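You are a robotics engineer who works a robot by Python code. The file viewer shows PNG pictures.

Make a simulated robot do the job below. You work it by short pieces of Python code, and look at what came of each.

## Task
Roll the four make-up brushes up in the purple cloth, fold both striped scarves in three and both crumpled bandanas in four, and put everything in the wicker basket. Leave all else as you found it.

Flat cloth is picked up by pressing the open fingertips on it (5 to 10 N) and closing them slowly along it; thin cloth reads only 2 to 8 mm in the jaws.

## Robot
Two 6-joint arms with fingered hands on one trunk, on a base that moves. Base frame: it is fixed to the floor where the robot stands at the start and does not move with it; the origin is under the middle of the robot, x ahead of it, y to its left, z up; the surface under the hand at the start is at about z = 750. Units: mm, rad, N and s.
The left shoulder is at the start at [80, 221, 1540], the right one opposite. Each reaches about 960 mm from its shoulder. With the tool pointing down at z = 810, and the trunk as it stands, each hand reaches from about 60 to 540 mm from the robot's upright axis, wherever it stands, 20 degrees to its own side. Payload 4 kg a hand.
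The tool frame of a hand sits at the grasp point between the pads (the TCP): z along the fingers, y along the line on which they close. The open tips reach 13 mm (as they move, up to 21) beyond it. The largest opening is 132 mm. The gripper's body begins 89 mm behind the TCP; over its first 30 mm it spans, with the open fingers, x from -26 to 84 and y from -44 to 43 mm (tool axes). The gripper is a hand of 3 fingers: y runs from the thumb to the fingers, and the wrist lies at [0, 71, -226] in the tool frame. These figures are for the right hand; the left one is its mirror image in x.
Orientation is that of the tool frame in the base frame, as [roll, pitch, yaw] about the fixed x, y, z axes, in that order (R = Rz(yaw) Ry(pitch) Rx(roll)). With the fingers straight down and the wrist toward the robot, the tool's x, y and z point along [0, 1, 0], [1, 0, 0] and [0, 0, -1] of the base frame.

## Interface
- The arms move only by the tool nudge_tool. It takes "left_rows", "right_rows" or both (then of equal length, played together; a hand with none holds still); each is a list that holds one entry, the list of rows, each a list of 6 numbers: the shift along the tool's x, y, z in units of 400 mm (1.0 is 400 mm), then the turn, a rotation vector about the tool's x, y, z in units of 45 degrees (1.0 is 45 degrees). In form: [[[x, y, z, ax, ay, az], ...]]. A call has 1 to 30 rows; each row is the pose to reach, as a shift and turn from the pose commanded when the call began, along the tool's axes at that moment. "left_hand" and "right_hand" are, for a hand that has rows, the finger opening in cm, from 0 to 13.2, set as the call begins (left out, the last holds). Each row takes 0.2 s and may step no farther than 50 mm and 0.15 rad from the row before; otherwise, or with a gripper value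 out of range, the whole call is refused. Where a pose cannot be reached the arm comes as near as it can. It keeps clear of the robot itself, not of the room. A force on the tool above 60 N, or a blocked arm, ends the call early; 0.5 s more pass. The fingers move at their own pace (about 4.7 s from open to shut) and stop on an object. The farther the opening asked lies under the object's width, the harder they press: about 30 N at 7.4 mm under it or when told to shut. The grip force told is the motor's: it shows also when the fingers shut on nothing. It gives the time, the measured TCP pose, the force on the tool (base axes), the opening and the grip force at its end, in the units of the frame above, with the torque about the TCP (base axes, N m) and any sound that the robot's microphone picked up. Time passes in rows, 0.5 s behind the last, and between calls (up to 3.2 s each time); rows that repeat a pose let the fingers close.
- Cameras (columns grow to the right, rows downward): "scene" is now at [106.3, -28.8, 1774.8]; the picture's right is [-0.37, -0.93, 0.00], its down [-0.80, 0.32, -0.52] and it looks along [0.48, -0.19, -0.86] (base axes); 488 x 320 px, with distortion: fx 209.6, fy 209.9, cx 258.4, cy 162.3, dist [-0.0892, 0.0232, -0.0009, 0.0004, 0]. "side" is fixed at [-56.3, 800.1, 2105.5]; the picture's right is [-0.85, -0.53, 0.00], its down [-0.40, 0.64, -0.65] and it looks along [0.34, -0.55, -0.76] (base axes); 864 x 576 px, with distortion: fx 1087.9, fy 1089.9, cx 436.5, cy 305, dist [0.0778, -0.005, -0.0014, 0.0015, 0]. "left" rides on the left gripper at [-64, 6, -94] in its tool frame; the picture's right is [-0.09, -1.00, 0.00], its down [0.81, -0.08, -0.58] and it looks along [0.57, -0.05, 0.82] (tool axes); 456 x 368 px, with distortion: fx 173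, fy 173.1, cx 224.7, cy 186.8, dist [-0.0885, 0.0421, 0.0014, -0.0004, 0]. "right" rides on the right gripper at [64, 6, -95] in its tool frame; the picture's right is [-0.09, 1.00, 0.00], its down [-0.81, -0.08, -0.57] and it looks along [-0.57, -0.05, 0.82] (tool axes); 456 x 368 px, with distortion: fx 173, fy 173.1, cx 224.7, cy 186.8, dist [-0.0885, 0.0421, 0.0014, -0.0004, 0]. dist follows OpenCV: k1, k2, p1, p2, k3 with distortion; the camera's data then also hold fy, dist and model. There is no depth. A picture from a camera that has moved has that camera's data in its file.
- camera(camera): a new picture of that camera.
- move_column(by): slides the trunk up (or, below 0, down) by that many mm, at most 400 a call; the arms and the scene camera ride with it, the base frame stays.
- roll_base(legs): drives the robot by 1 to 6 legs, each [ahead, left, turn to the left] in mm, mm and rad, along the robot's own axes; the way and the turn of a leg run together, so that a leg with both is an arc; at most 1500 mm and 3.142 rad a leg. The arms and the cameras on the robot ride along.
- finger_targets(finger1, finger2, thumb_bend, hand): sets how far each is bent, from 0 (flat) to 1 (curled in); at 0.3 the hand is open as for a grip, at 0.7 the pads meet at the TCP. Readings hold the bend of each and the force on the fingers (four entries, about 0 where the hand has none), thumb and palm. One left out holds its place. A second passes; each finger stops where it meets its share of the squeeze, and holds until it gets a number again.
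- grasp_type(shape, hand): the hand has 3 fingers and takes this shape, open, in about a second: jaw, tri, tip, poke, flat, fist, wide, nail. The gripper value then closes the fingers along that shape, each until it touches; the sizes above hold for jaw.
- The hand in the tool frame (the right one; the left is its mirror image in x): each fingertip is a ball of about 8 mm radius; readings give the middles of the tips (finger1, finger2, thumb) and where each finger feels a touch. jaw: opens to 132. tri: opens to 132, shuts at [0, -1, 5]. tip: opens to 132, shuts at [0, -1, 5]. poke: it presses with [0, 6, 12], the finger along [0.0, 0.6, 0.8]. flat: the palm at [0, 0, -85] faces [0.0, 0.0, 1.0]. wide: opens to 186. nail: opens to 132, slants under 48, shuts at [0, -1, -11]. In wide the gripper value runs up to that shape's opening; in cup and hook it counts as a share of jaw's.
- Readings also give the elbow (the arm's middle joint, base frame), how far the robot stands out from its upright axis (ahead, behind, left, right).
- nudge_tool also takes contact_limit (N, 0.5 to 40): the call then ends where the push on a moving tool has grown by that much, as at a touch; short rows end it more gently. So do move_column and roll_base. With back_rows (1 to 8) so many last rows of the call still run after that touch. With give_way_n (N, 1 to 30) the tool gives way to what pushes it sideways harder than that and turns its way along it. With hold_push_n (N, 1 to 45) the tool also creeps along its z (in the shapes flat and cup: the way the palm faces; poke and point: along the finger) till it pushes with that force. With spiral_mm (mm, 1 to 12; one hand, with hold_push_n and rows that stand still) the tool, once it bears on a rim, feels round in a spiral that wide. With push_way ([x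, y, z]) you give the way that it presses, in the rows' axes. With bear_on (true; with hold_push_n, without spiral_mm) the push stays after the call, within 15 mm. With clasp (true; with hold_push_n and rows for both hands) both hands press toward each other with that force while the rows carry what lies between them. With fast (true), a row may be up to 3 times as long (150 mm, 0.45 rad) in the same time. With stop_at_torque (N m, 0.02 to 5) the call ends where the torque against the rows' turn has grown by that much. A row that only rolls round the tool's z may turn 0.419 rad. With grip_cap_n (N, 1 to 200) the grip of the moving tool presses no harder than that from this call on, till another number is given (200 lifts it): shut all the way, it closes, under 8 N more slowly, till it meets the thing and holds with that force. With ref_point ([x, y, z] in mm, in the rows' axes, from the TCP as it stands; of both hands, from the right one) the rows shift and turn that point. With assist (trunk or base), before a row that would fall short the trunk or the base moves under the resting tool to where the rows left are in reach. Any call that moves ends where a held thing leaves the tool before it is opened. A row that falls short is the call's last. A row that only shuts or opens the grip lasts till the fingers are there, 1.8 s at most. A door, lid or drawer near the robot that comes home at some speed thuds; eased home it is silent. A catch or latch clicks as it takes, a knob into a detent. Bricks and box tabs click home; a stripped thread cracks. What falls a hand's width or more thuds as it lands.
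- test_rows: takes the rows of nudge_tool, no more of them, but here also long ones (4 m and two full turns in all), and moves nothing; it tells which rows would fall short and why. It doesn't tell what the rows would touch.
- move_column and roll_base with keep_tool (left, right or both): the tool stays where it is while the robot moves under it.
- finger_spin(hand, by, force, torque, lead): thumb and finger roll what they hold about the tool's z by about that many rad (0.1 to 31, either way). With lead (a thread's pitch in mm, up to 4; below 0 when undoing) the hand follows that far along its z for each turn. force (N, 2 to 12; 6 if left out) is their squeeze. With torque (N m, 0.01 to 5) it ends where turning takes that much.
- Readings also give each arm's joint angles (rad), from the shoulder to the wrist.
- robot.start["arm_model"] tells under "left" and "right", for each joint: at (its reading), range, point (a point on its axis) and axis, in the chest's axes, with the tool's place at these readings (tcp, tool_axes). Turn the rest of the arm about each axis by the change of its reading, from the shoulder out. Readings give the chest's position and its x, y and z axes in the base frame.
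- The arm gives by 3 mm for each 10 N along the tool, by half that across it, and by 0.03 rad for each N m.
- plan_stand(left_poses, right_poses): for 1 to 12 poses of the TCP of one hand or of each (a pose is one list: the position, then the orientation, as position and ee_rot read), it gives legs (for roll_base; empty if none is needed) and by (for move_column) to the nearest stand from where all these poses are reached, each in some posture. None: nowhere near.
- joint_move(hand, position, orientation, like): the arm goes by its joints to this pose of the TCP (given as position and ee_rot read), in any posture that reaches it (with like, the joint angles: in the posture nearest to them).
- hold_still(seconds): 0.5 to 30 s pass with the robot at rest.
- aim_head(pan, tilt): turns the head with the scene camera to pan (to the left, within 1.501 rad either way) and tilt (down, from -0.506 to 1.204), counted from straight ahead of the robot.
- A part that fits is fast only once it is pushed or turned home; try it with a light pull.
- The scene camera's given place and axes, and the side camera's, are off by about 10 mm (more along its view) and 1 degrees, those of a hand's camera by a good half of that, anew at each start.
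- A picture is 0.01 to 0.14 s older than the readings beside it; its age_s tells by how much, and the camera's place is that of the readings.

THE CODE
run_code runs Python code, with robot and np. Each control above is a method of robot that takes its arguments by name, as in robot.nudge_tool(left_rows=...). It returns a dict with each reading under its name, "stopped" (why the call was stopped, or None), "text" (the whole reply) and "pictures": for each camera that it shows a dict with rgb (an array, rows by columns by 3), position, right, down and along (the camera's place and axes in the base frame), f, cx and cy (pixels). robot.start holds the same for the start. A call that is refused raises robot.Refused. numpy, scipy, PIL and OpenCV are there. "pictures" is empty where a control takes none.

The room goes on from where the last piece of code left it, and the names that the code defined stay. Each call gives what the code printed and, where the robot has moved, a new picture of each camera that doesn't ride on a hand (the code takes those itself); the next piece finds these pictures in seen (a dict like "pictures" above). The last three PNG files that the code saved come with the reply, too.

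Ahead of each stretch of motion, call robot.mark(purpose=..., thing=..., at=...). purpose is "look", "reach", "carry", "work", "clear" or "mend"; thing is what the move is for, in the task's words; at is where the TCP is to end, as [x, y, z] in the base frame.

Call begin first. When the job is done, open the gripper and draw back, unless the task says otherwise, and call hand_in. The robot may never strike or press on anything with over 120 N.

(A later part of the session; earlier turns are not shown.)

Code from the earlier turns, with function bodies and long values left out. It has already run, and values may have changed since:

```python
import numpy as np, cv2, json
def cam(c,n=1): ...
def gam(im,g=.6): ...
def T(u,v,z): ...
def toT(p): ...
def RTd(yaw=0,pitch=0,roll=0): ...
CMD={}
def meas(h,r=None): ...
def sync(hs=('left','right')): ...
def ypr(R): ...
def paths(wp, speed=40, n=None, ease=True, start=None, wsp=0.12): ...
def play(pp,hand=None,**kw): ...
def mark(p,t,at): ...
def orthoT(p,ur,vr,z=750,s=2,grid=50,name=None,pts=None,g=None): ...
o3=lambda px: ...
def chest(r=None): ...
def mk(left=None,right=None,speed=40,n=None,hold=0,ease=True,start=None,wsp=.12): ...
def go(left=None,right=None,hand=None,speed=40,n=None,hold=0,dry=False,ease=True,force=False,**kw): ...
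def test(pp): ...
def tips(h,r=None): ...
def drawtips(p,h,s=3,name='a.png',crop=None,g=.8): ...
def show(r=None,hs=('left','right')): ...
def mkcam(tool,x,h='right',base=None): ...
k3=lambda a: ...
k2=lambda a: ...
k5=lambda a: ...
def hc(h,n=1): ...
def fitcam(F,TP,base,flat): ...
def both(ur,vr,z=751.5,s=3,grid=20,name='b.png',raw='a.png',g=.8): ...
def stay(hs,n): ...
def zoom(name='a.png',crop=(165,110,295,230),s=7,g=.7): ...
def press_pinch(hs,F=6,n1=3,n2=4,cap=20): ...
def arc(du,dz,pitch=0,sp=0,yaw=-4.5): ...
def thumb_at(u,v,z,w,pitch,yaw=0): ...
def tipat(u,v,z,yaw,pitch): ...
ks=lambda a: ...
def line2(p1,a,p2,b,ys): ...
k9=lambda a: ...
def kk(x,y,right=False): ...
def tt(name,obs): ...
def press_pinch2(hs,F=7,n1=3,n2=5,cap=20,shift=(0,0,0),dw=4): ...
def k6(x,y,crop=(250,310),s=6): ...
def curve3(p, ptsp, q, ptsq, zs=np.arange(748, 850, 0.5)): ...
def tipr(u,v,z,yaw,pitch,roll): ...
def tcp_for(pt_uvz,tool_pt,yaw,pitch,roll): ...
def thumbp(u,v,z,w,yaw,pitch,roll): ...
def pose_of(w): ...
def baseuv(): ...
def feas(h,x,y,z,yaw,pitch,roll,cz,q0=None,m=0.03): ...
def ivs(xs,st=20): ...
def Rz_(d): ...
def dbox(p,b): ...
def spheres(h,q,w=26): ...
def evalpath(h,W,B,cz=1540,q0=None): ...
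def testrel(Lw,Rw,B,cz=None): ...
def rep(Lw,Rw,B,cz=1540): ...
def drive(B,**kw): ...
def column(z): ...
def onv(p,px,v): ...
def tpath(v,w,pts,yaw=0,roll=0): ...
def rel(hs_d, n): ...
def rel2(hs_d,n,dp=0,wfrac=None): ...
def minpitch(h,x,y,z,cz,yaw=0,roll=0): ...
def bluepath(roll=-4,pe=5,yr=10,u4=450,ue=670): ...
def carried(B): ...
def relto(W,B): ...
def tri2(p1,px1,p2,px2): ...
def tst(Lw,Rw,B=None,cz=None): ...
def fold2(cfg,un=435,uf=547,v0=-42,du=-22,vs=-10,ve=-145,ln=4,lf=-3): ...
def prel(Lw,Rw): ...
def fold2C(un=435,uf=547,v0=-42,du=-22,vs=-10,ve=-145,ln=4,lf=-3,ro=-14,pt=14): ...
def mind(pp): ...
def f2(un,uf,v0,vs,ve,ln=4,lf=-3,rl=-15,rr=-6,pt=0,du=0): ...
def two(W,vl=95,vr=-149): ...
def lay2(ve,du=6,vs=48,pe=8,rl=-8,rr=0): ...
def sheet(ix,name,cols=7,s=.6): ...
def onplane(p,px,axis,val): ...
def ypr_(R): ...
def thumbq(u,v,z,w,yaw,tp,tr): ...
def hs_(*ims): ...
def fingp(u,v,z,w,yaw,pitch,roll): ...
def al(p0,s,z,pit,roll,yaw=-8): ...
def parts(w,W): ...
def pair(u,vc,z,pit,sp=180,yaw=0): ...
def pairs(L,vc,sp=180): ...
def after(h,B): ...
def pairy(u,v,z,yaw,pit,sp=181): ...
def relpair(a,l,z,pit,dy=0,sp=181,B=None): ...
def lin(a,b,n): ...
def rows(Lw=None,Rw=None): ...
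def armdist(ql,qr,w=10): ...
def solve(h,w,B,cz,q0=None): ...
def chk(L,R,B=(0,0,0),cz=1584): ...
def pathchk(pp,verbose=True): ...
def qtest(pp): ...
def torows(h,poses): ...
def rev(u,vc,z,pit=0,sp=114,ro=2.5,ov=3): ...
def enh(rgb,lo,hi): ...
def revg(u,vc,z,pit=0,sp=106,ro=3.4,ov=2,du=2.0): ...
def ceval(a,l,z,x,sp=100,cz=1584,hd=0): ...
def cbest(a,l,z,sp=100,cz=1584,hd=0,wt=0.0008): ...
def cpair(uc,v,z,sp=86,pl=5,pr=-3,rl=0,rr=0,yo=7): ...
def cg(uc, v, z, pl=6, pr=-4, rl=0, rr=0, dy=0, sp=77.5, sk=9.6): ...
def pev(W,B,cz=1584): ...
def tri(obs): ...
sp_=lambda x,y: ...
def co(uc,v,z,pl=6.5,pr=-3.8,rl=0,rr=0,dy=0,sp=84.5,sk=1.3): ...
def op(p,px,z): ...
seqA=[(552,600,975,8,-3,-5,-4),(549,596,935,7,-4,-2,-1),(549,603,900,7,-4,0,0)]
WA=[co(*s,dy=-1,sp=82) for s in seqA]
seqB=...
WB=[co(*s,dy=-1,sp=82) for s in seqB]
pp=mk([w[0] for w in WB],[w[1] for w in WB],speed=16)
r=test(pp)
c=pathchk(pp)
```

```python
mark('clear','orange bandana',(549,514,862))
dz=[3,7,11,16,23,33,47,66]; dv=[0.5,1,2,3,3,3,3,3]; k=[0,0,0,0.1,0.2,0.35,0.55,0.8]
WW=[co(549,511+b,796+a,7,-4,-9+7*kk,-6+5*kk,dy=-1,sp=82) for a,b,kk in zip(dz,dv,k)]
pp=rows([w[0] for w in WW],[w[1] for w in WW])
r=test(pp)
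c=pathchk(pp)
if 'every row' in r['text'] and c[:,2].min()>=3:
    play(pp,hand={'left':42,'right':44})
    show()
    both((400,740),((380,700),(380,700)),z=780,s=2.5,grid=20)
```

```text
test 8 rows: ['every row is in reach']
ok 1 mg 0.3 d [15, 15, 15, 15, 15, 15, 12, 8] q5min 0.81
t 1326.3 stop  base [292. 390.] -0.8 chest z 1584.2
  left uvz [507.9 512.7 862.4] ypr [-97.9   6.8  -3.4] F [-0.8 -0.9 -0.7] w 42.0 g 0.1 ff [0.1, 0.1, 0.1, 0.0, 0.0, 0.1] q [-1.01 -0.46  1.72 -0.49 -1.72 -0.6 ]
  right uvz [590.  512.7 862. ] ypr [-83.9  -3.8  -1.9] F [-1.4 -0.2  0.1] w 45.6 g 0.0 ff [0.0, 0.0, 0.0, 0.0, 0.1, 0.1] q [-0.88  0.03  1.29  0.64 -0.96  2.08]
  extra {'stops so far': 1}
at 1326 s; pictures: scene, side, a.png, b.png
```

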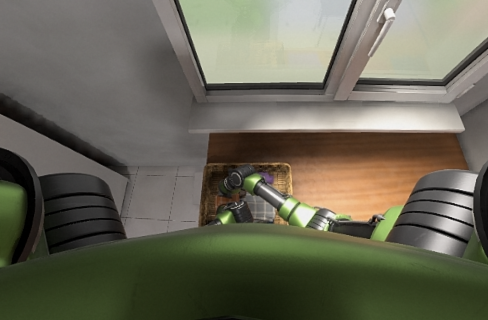

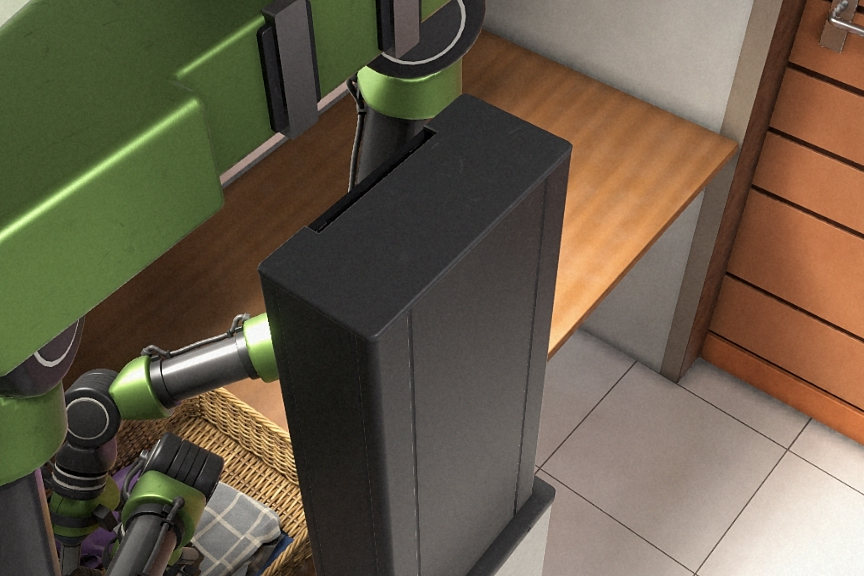

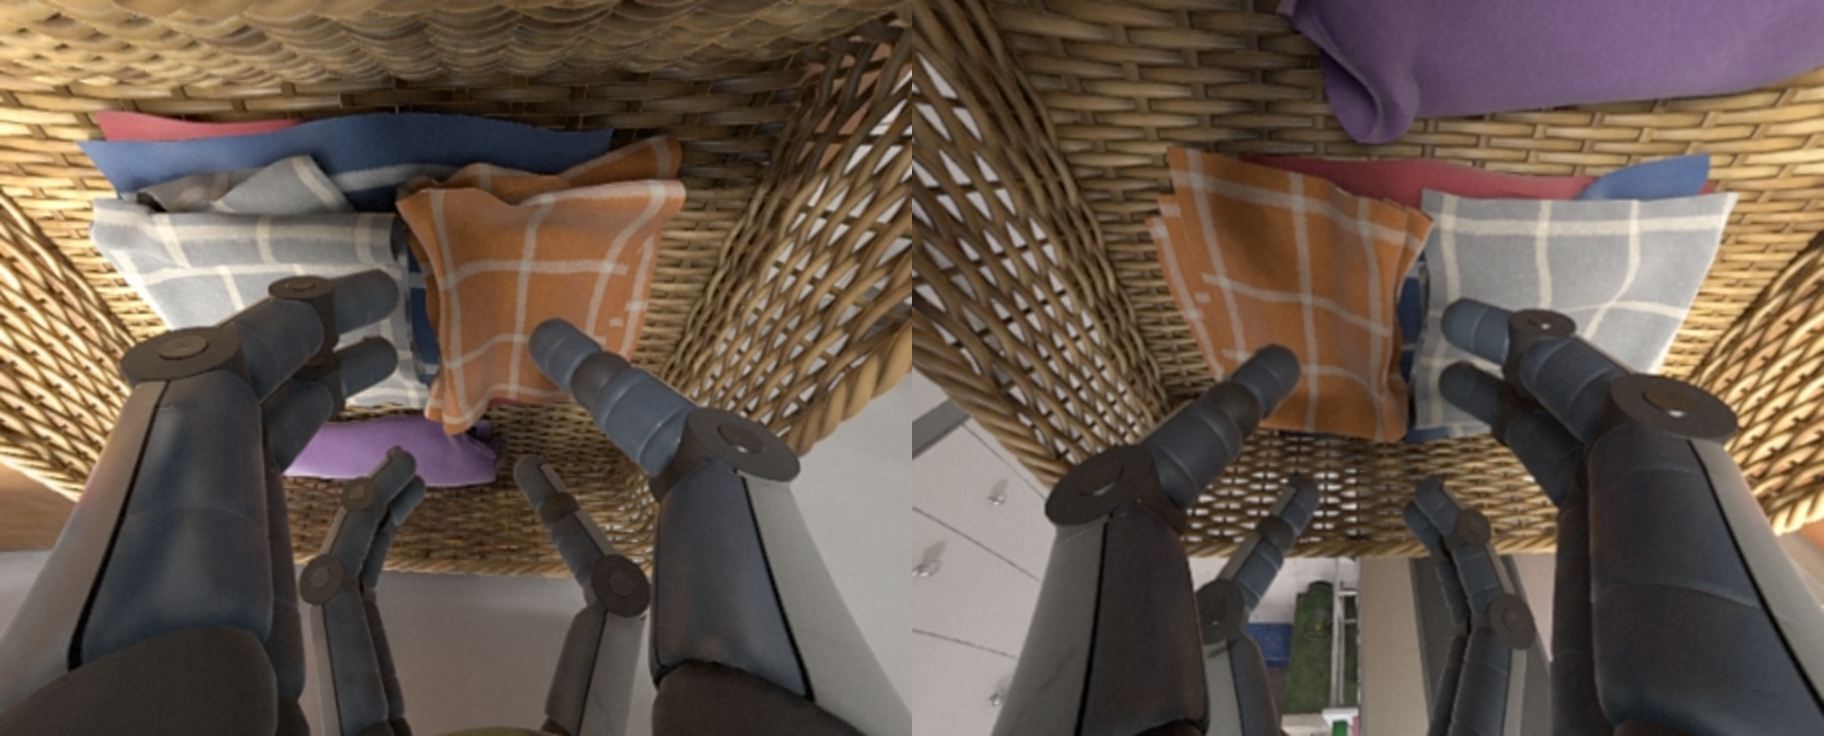

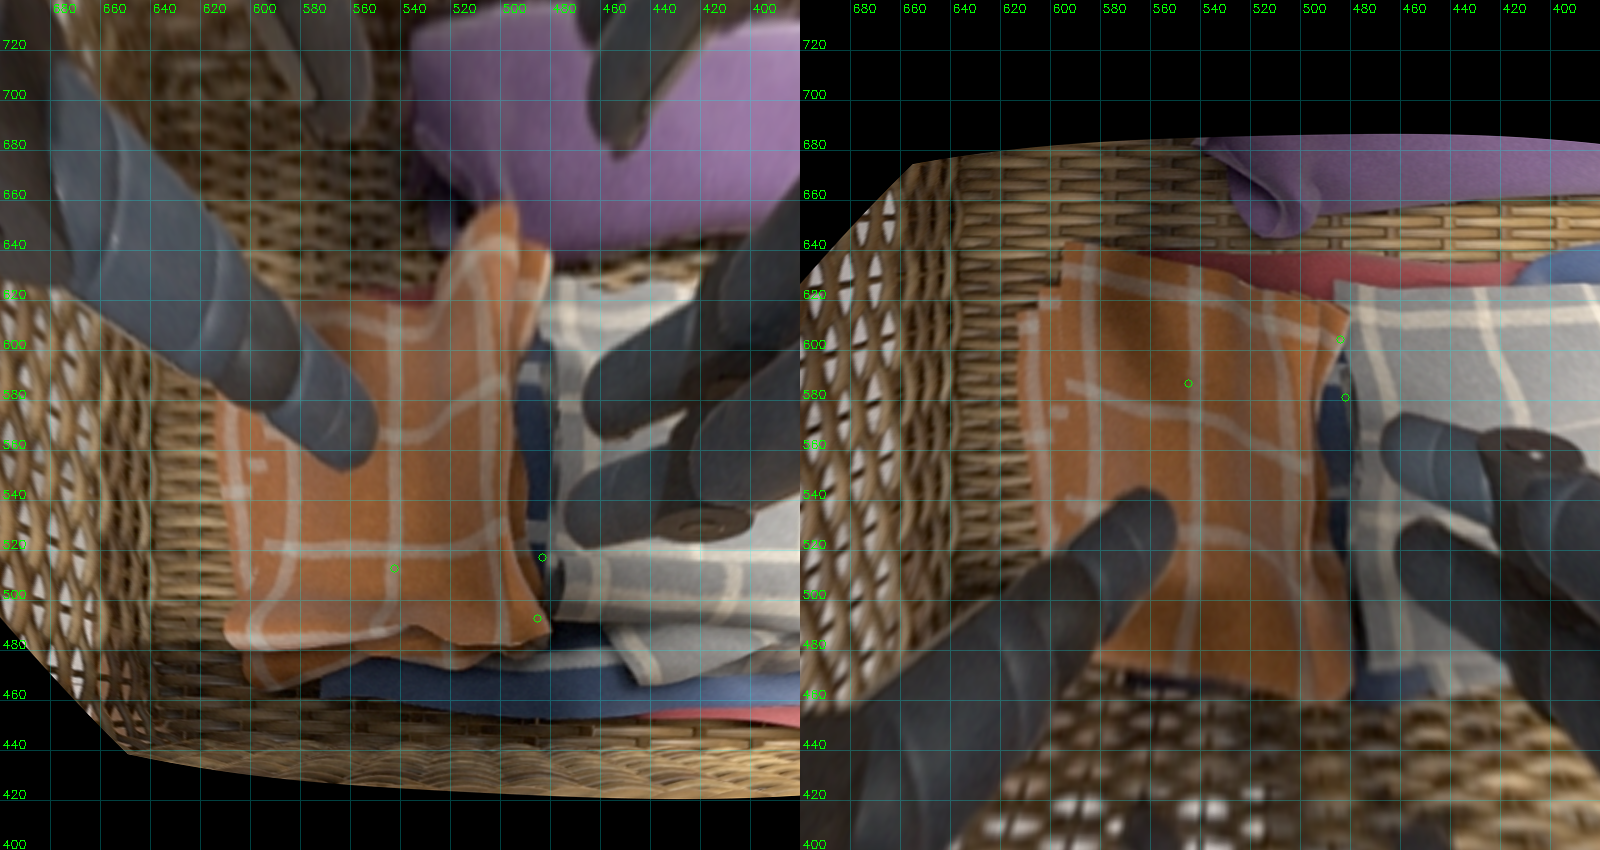

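```python
from PIL import Image
pL=hc('left',4); pR=hc('right',4)
def crop(p,box,s,g=0.75):
    a=(np.clip(np.asarray(p['rgb'],float)/255,0,1)**g*255).astype(np.uint8)
    im=Image.fromarray(a).crop(box); return im.resize((im.width*s,im.height*s),Image.BICUBIC)
crop(pL,(170,55,360,235),6).save('a.png')
crop(pR,(105,60,295,240),6).save('b.png')
```

```text
at 1326 s; pictures: a.png, b.png
```

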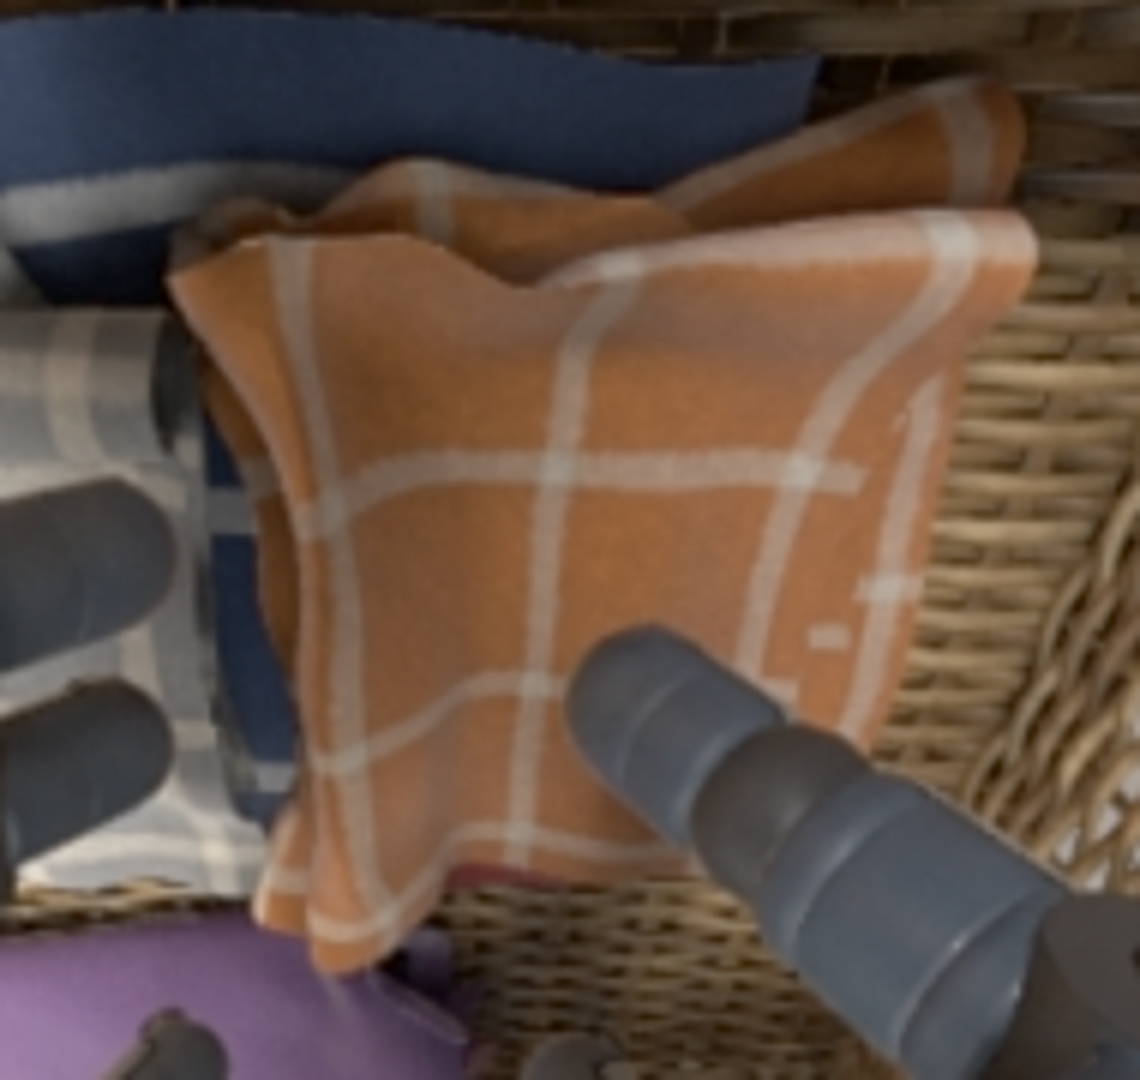

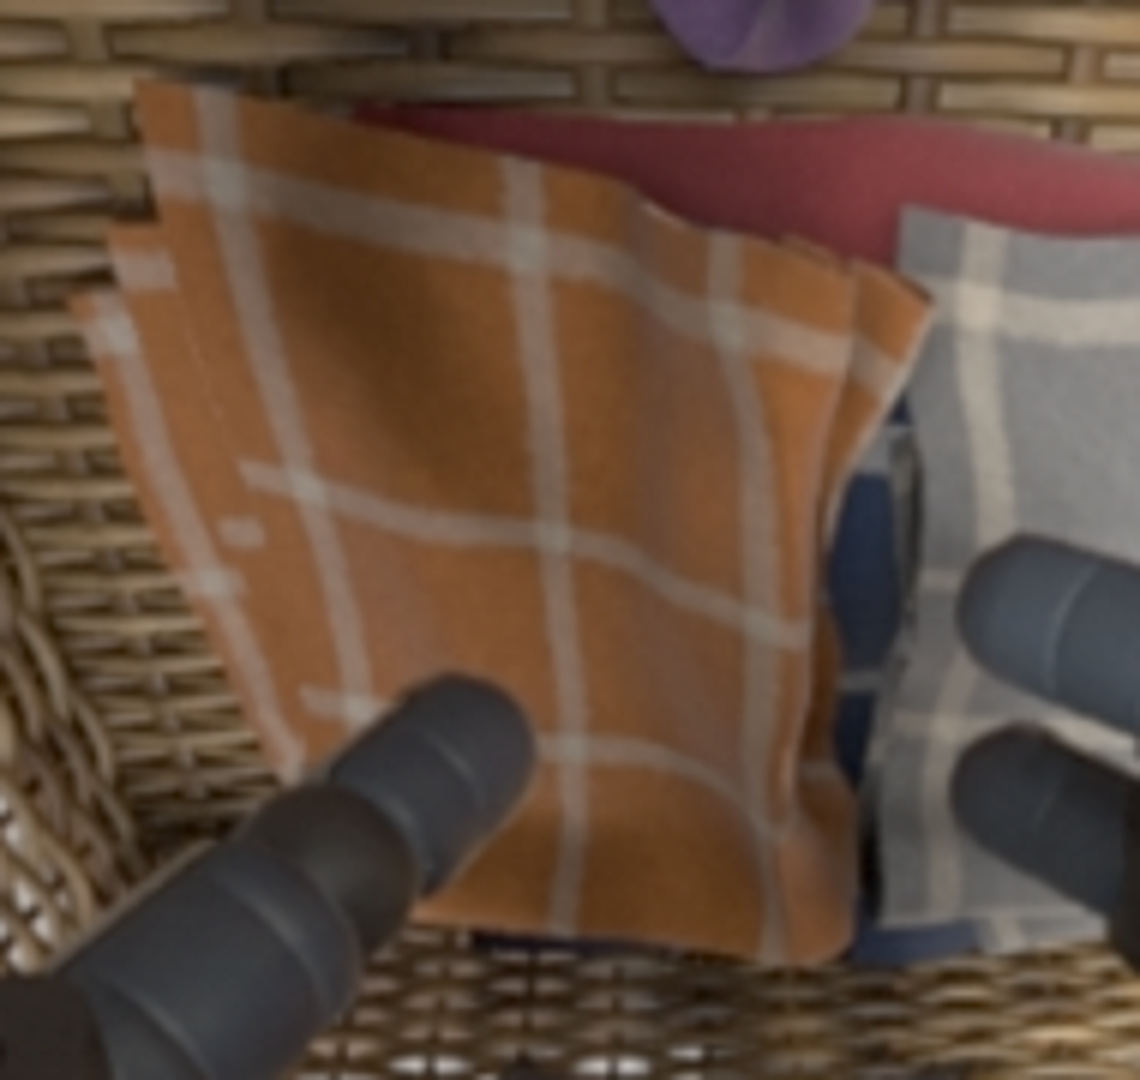

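```python
fe={'A':((378,912),(730,330)),'B':((520,832),(530,250)),'C':((352,760),(760,625)),'D':((535,685),(552,538)),'E':((330,512),(765,830)),'F':((558,470),(572,748)),'G':((805,470),(360,710)),'H':((312,925),(850,355)),'I':((270,880),(895,385)),'Ccrest':((315,768),(800,638)),'Ecrest':((305,530),(785,845)),'nearend':((290,240),(775,958)),'farcrest':((315,965),(853,265)),'farspine':((262,922),(932,297))}
for k,(a,b) in fe.items():
    la=(170+a[0]/6-0.42,55+a[1]/6-0.42); rb=(105+b[0]/6-0.42,60+b[1]/6-0.42)
    print(k,tri([(pL,la),(pR,rb)]))
```

```text
A (array([615., 511., 797.]), array([0.7, 0.7]))
B (array([618., 544., 768.]), array([0.5, 0.5]))
C (array([568., 506., 800.]), array([0.2, 0.2]))
D (array([570., 543., 774.]), array([0.2, 0.2]))
E (array([519., 504., 797.]), array([0.7, 0.7]))
F (array([523., 543., 775.]), array([0.5, 0.5]))
G (array([526., 589., 767.]), array([0.7, 0.7]))
H (array([613., 496., 803.]), array([0.5, 0.5]))
I (array([607., 488., 796.]), array([0.1, 0.1]))
Ccrest (array([568., 500., 803.]), array([0., 0.]))
Ecrest (array([520., 500., 802.]), array([0.7, 0.7]))
nearend (array([479., 500., 795.]), array([1., 1.]))
farcrest (array([625., 497., 804.]), array([0.1, 0.1]))
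farspine (array([619., 484., 797.]), array([0.3, 0.3]))
at 1326 s; pictures: none, as the robot has not moved
```

```python
print(tips('left')); print(tips('right'))
for rl in (-18,18):
    print(rl,'thumb',np.round(thumbp(515,594,773,132,-95,7,rl),1),'fing same pt',np.round(fingp(515,594,773,132,-95,7,rl),1))
B=(292,390,-0.8)
for rl,rr in ((-18,-18),(-18,-16),(-20,-17),(18,18)):
  for v in (594,618):
    Lw=thumbp(512,v,772,132,-96,7,rl); Rw=thumbp(592,v,772,132,-86,-4,rr)
    try: print(rl,rr,v,np.round(Lw),np.round(Rw),pev((Lw,Rw),B,1584))
    except Exception as e: print('err',e)
```

```text
[[537.01097126 435.09185911 856.65733547]
 [561.07391735 430.78171636 858.88832065]
 [562.55889993 490.15694914 857.58964469]]
[[648.12348426 423.27018208 857.50399695]
 [624.82178831 423.48566378 858.32529689]
 [636.34324209 485.28323778 857.24550476]]
-18 thumb [508.  524.5 799.3 -95.    7.  -18. ] fing same pt [520.9 666.2 755.2 -95.    7.  -18. ]
18 thumb [508.  522.3 753.5 -95.    7.   18. ] fing same pt [520.9 662.9 801.  -95.    7.   18. ]
-18 -18 594 [504. 525. 798. -96.   7. -18.] [597. 525. 799. -86.  -4. -18.] (np.float64(0.65), np.float64(0.61), 25, 'wr-wr', np.float64(0.8))
-18 -18 618 [504. 549. 798. -96.   7. -18.] [597. 549. 799. -86.  -4. -18.] (np.float64(0.62), np.float64(0.4), 25, 'wr-wr', np.float64(0.7))
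-18 -16 594 [504. 525. 798. -96.   7. -18.] [597. 524. 796. -86.  -4. -16.] (np.float64(0.65), np.float64(0.64), 26, 'wr-wr', np.float64(0.78))
-18 -16 618 [504. 549. 798. -96.   7. -18.] [597. 548. 796. -86.  -4. -16.] (np.float64(0.62), np.float64(0.46), 26, 'wr-wr', np.float64(0.71))
-20 -17 594 [504. 526. 801. -96.   7. -20.] [597. 524. 798. -86.  -4. -17.] (np.float64(0.63), np.float64(0.63), 26, 'wr-wr', np.float64(0.79))
-20 -17 618 [504. 550. 801. -96.   7. -20.] [597. 548. 798. -86.  -4. -17.] (np.float64(0.6), np.float64(0.43), 26, 'wr-wr', np.float64(0.71))
18 18 594 [504. 522. 752. -96.   7.  18.] [597. 522. 753. -86.  -4.  18.] (np.float64(0.29), -1, 25, 'wr-wr', np.float64(0.79))
18 18 618 [504. 546. 752. -96.   7.  18.] [597. 546. 753. -86.  -4.  18.] (np.float64(0.3), -1, 23, 'wr-wr', np.float64(0.76))
at 1326 s; pictures: none, as the robot has not moved
```

```python
mark('mend','orange bandana: draw the ridge at its spine flat',(549,525,798))
def th2(v,z,zr=None,vr=None): return thumbp(516,v,z,132,-96,7,-18), thumbp(590,v if vr is None else vr,z if zr is None else zr,132,-86,-4,-17)
a=th2(593,830); b=th2(593,786)
pp=mk([a[0],b[0]],[a[1],b[1]],n=12)
r=test(pp); c=pathchk(pp)
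if 'every row' in r['text'] and c[:,2].min()>=3:
    play(pp,hand={'left':132,'right':132})
    show()
    both((420,700),((400,700),(400,700)),z=768,s=2.5,grid=20)
    for h in ('left','right'): print(h,np.round([toT(t) for t in tips(h)],1))
```

```text
test 12 rows: ['every row is in reach']
ok 1 mg 0.32 d [9, 11, 12, 14, 16, 17, 18, 19, 19, 19, 19, 19] q5min 0.86
t 1329.2 stop  base [292. 390.] -0.8 chest z 1584.3
  left uvz [507.8 522.  812.4] ypr [-95.9   6.9 -18.1] F [-1.1 -0.1  0.5] w 132.1 g 0.1 ff [0.0, 0.1, 0.0, 0.0, 0.0, 0.0] q [-0.71 -0.53  1.61 -0.42 -1.25 -0.71]
  right uvz [595.8 522.7 811.8] ypr [-86.1  -4.2 -16.8] F [-1.3  0.8  1. ] w 131.2 g 0.1 ff [0.0, 0.0, 0.0, 0.0, 0.0, 0.0] q [-0.98  0.28  0.83  0.41 -0.87  2.28]
  extra {'stops so far': 1}
left [[489.7 450.6 827.2]
 [512.8 448.7 830.2]
 [515.9 591.5 787.2]]
right [[612.6 451.  826.9]
 [588.5 450.1 828.4]
 [590.7 593.  786.8]]
at 1329 s; pictures: scene, side, a.png, b.png
```

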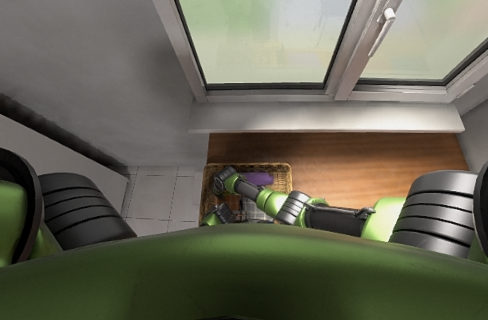

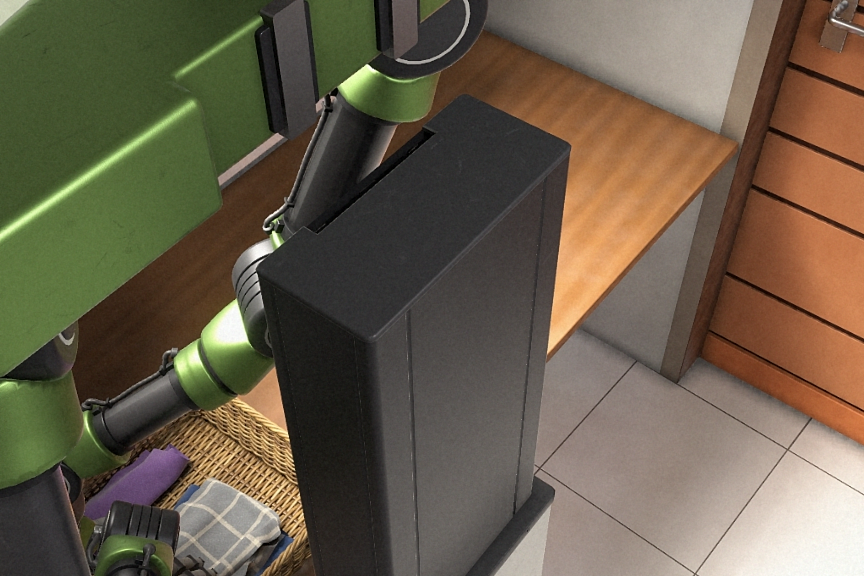

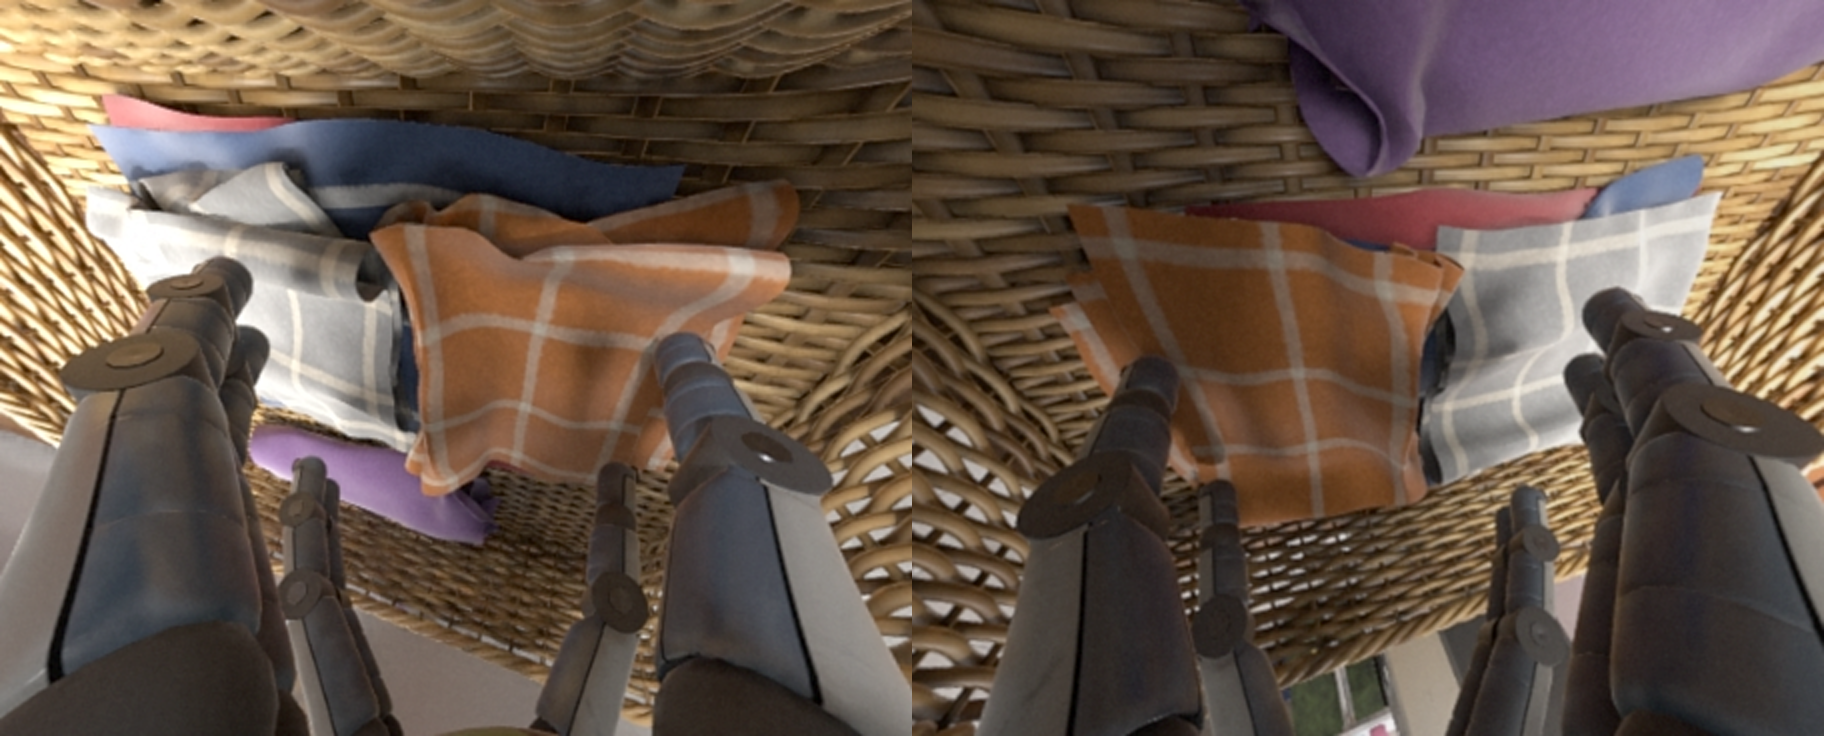

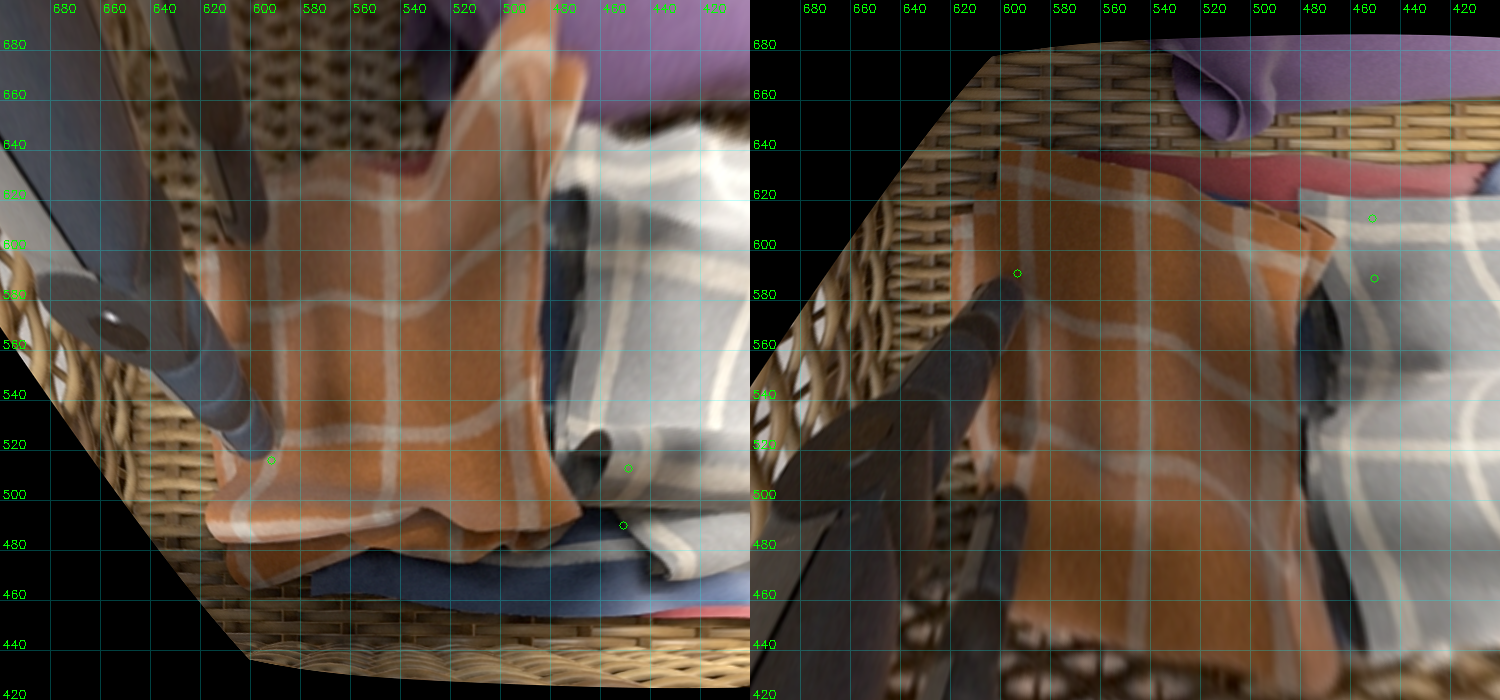

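```python
zs=[782,778,775,773,771.5,770,768.5,767]
W=[th2(594,z) for z in zs]
pp=rows([w[0] for w in W],[w[1] for w in W])
play(pp,contact_limit=3)
show()
for h in ('left','right'): print(h,np.round([toT(t) for t in tips(h)],1))
both(None,None)
```

```text
STOPPED stopped in row 8 (left hand): the force on the tool changed by as much as was asked; the commanded pose now lies on the row's line, as far along as the tool got
t 1331.7 stop stopped in row 8 (left hand): the force on the tool changed by as much as was asked; the commanded pose now li base [292. 390.] -0.8 chest z 1584.2
  left uvz [507.7 523.4 795.2] ypr [-95.9   7.  -17.8] F [-0.9 -0.8  2.5] w 132.1 g 0.1 ff [0.0, 0.1, 0.1, 0.0, 0.0, 0.0] q [-0.71 -0.5   1.53 -0.43 -1.21 -0.69]
  right uvz [595.8 523.7 794.3] ypr [-86.1  -4.2 -16.6] F [-0.6  1.1  1.5] w 131.2 g 0.0 ff [0.0, 0.0, 0.0, 0.1, 0.0, 0.1] q [-0.98  0.33  0.69  0.45 -0.78  2.23]
  extra {'stops so far': 1}
left [[489.6 451.9 809.6]
 [512.7 450.  812.6]
 [515.9 593.  770.4]]
right [[612.6 452.  809.1]
 [588.6 451.  810.6]
 [590.7 594.1 769.6]]
at 1332 s; pictures: scene, side, a.png
```

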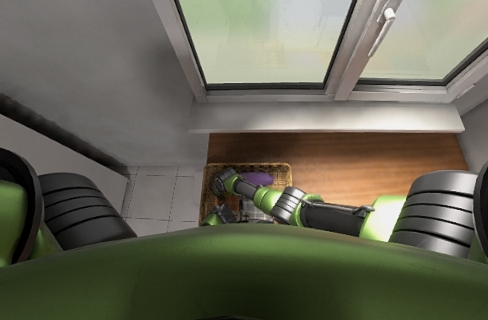

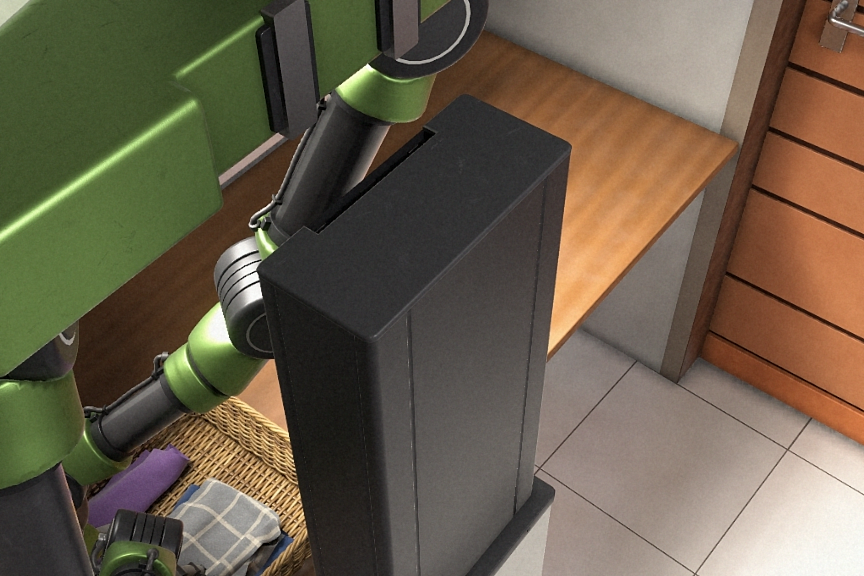

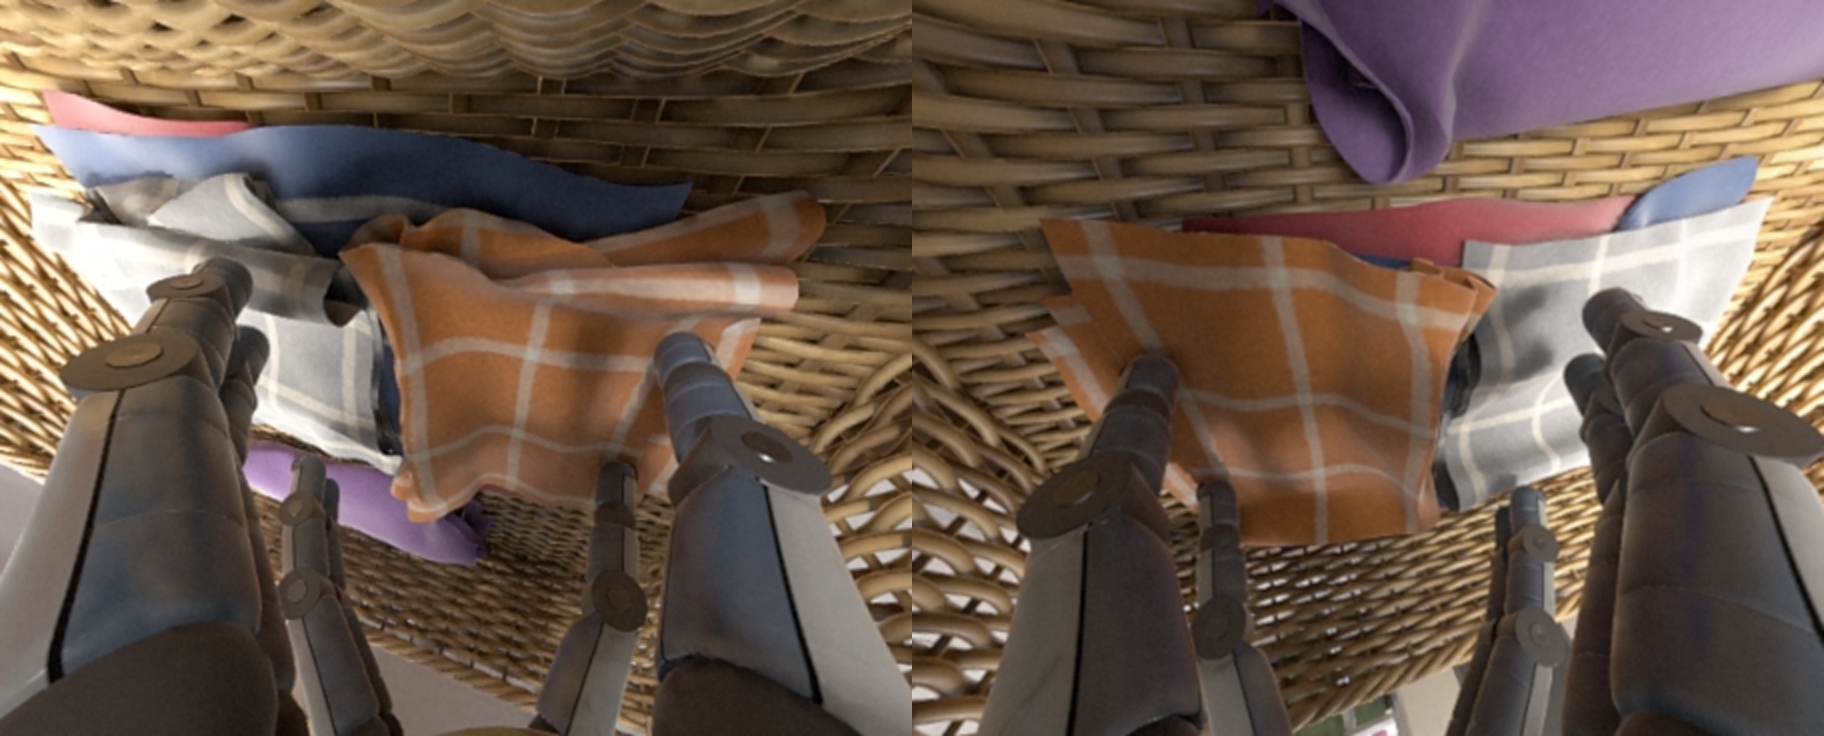

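```python
print({h:np.round(CMD[h],1) if not isinstance(CMD[h],(tuple,dict)) else CMD[h] for h in CMD})
W=[th2(594,768.3,767.0)]+[th2(v,768.3,767.0) for v in (597,602,607)]
pp=rows([w[0] for w in W],[w[1] for w in W])
play(pp)
show()
for h in ('left','right'): print(h,np.round([toT(t) for t in tips(h)],1))
both((420,700),((400,700),(400,700)),z=768,s=2.5,grid=20)
```

```text
{'left': (array([555.9, 471.9, 795.2]), array([[ 0.97673709, -0.19396124,  0.09145322],
       [-0.15662329, -0.9365604 , -0.31356619],
       [ 0.14647115,  0.29194802, -0.94515213]])), 'right': (array([643.6, 463.7, 794.3]), array([[ 0.99469577, -0.02486456, -0.09981023],
       [-0.05177085, -0.95949943, -0.27691266],
       [-0.08888255,  0.28061111, -0.95569728]]))}
t 1333.3 stop  base [292. 390.] -0.8 chest z 1584.2
  left uvz [507.3 537.6 794.9] ypr [-95.9   6.8 -17.9] F [-1.5 -1.7  1.5] w 131.7 g 0.0 ff [0.0, 0.1, 0.0, 0.1, 0.0, 0.0] q [-0.62 -0.52  1.54 -0.45 -1.16 -0.76]
  right uvz [596.  537.4 793.3] ypr [-85.7  -3.6 -16.6] F [-0.9 -1.2  5.7] w 131.5 g 0.0 ff [0.0, 0.0, 0.0, 0.0, 0.1, 0.0] q [-1.    0.39  0.59  0.46 -0.74  2.22]
  extra {'stops so far': 1}
left [[489.1 466.2 809.4]
 [512.3 464.3 812.4]
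 [515.4 607.2 770. ]]
right [[613.3 465.9 808.2]
 [589.3 464.8 809.5]
 [590.3 606.8 768.8]]
at 1333 s; pictures: scene, side, a.png, b.png
```

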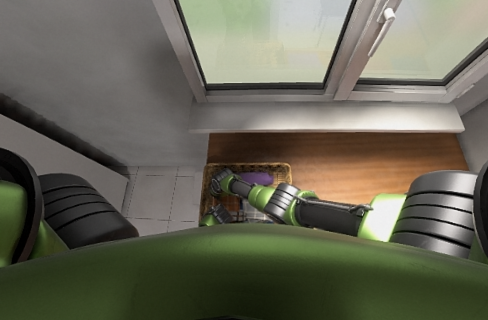

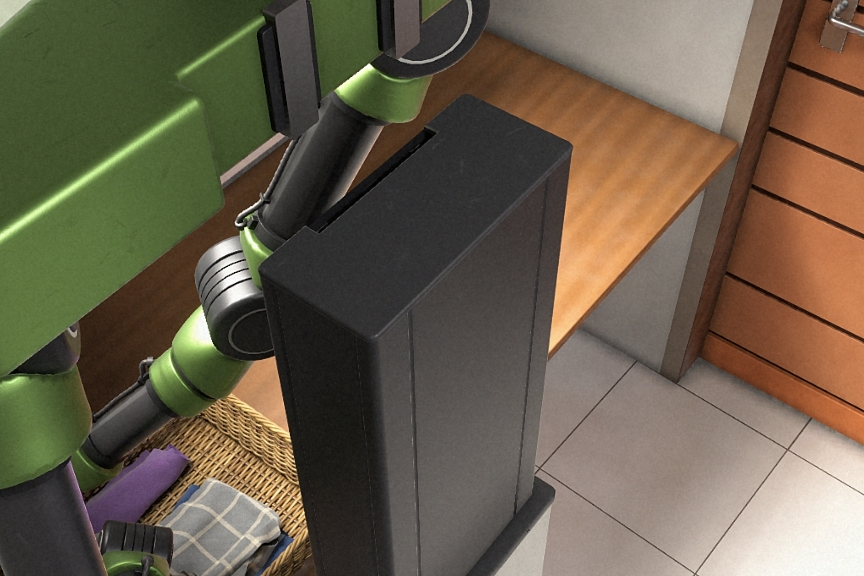

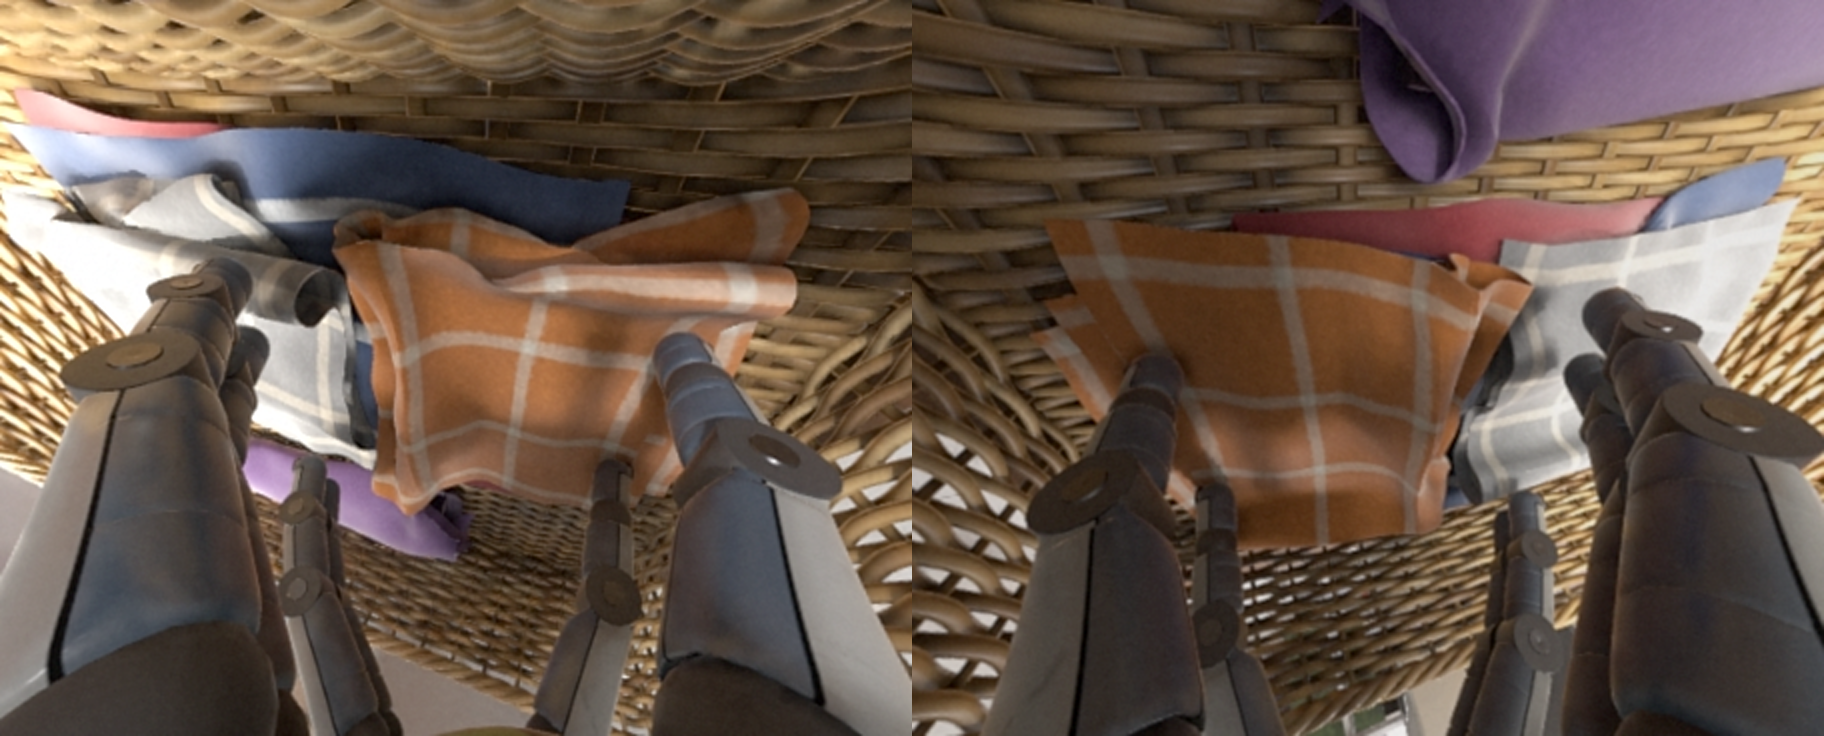

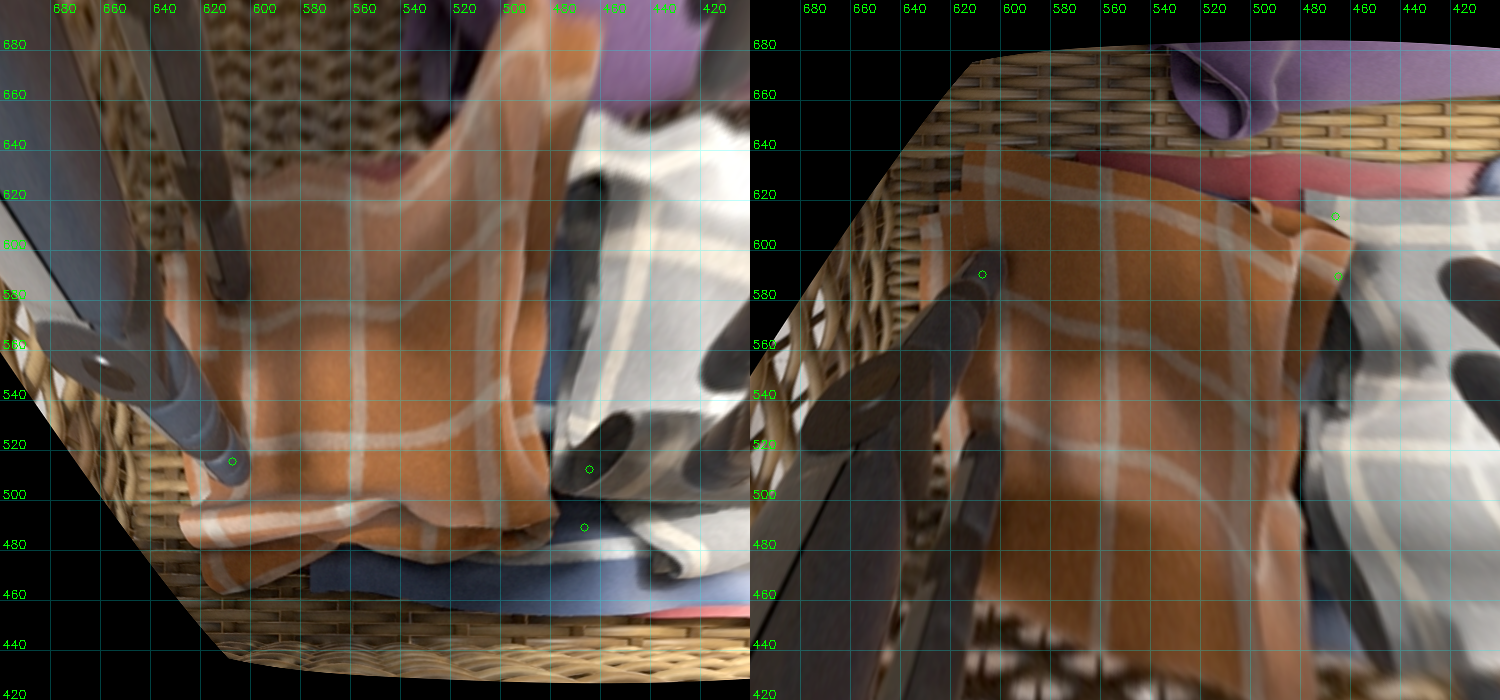

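```python
W=[th2(v,768.0,767.6) for v in (611,616,620)]
pp=rows([w[0] for w in W],[w[1] for w in W])
r=test(pp); c=pathchk(pp)
play(pp)
show()
for h in ('left','right'): print(h,np.round([toT(t) for t in tips(h)],1))
both((420,700),((400,700),(400,700)),z=768,s=2.5,grid=20)
```

```text
test 3 rows: ['every row is in reach']
ok 1 mg 0.36 d [19, 19, 19] q5min 0.66
t 1334.4 stop  base [292. 390.] -0.8 chest z 1584.3
  left uvz [507.2 550.6 794.8] ypr [-95.9   7.  -17.9] F [-1.2 -1.6  1. ] w 131.5 g 0.0 ff [0.1, 0.1, 0.0, 0.1, 0.1, 0.0] q [-0.52 -0.54  1.55 -0.47 -1.12 -0.84]
  right uvz [595.8 550.5 793.7] ypr [-85.8  -3.6 -16.9] F [-0.6 -0.6  4. ] w 131.5 g 0.1 ff [0.1, 0.0, 0.0, 0.0, 0.0, 0.1] q [-1.01  0.46  0.47  0.48 -0.69  2.2 ]
  extra {'stops so far': 1}
left [[489.1 479.2 809.3]
 [512.2 477.3 812.3]
 [515.4 620.2 769.9]]
right [[613.1 479.  808.9]
 [589.1 477.9 810.2]
 [590.3 620.8 769. ]]
at 1334 s; pictures: scene, side, a.png, b.png
```

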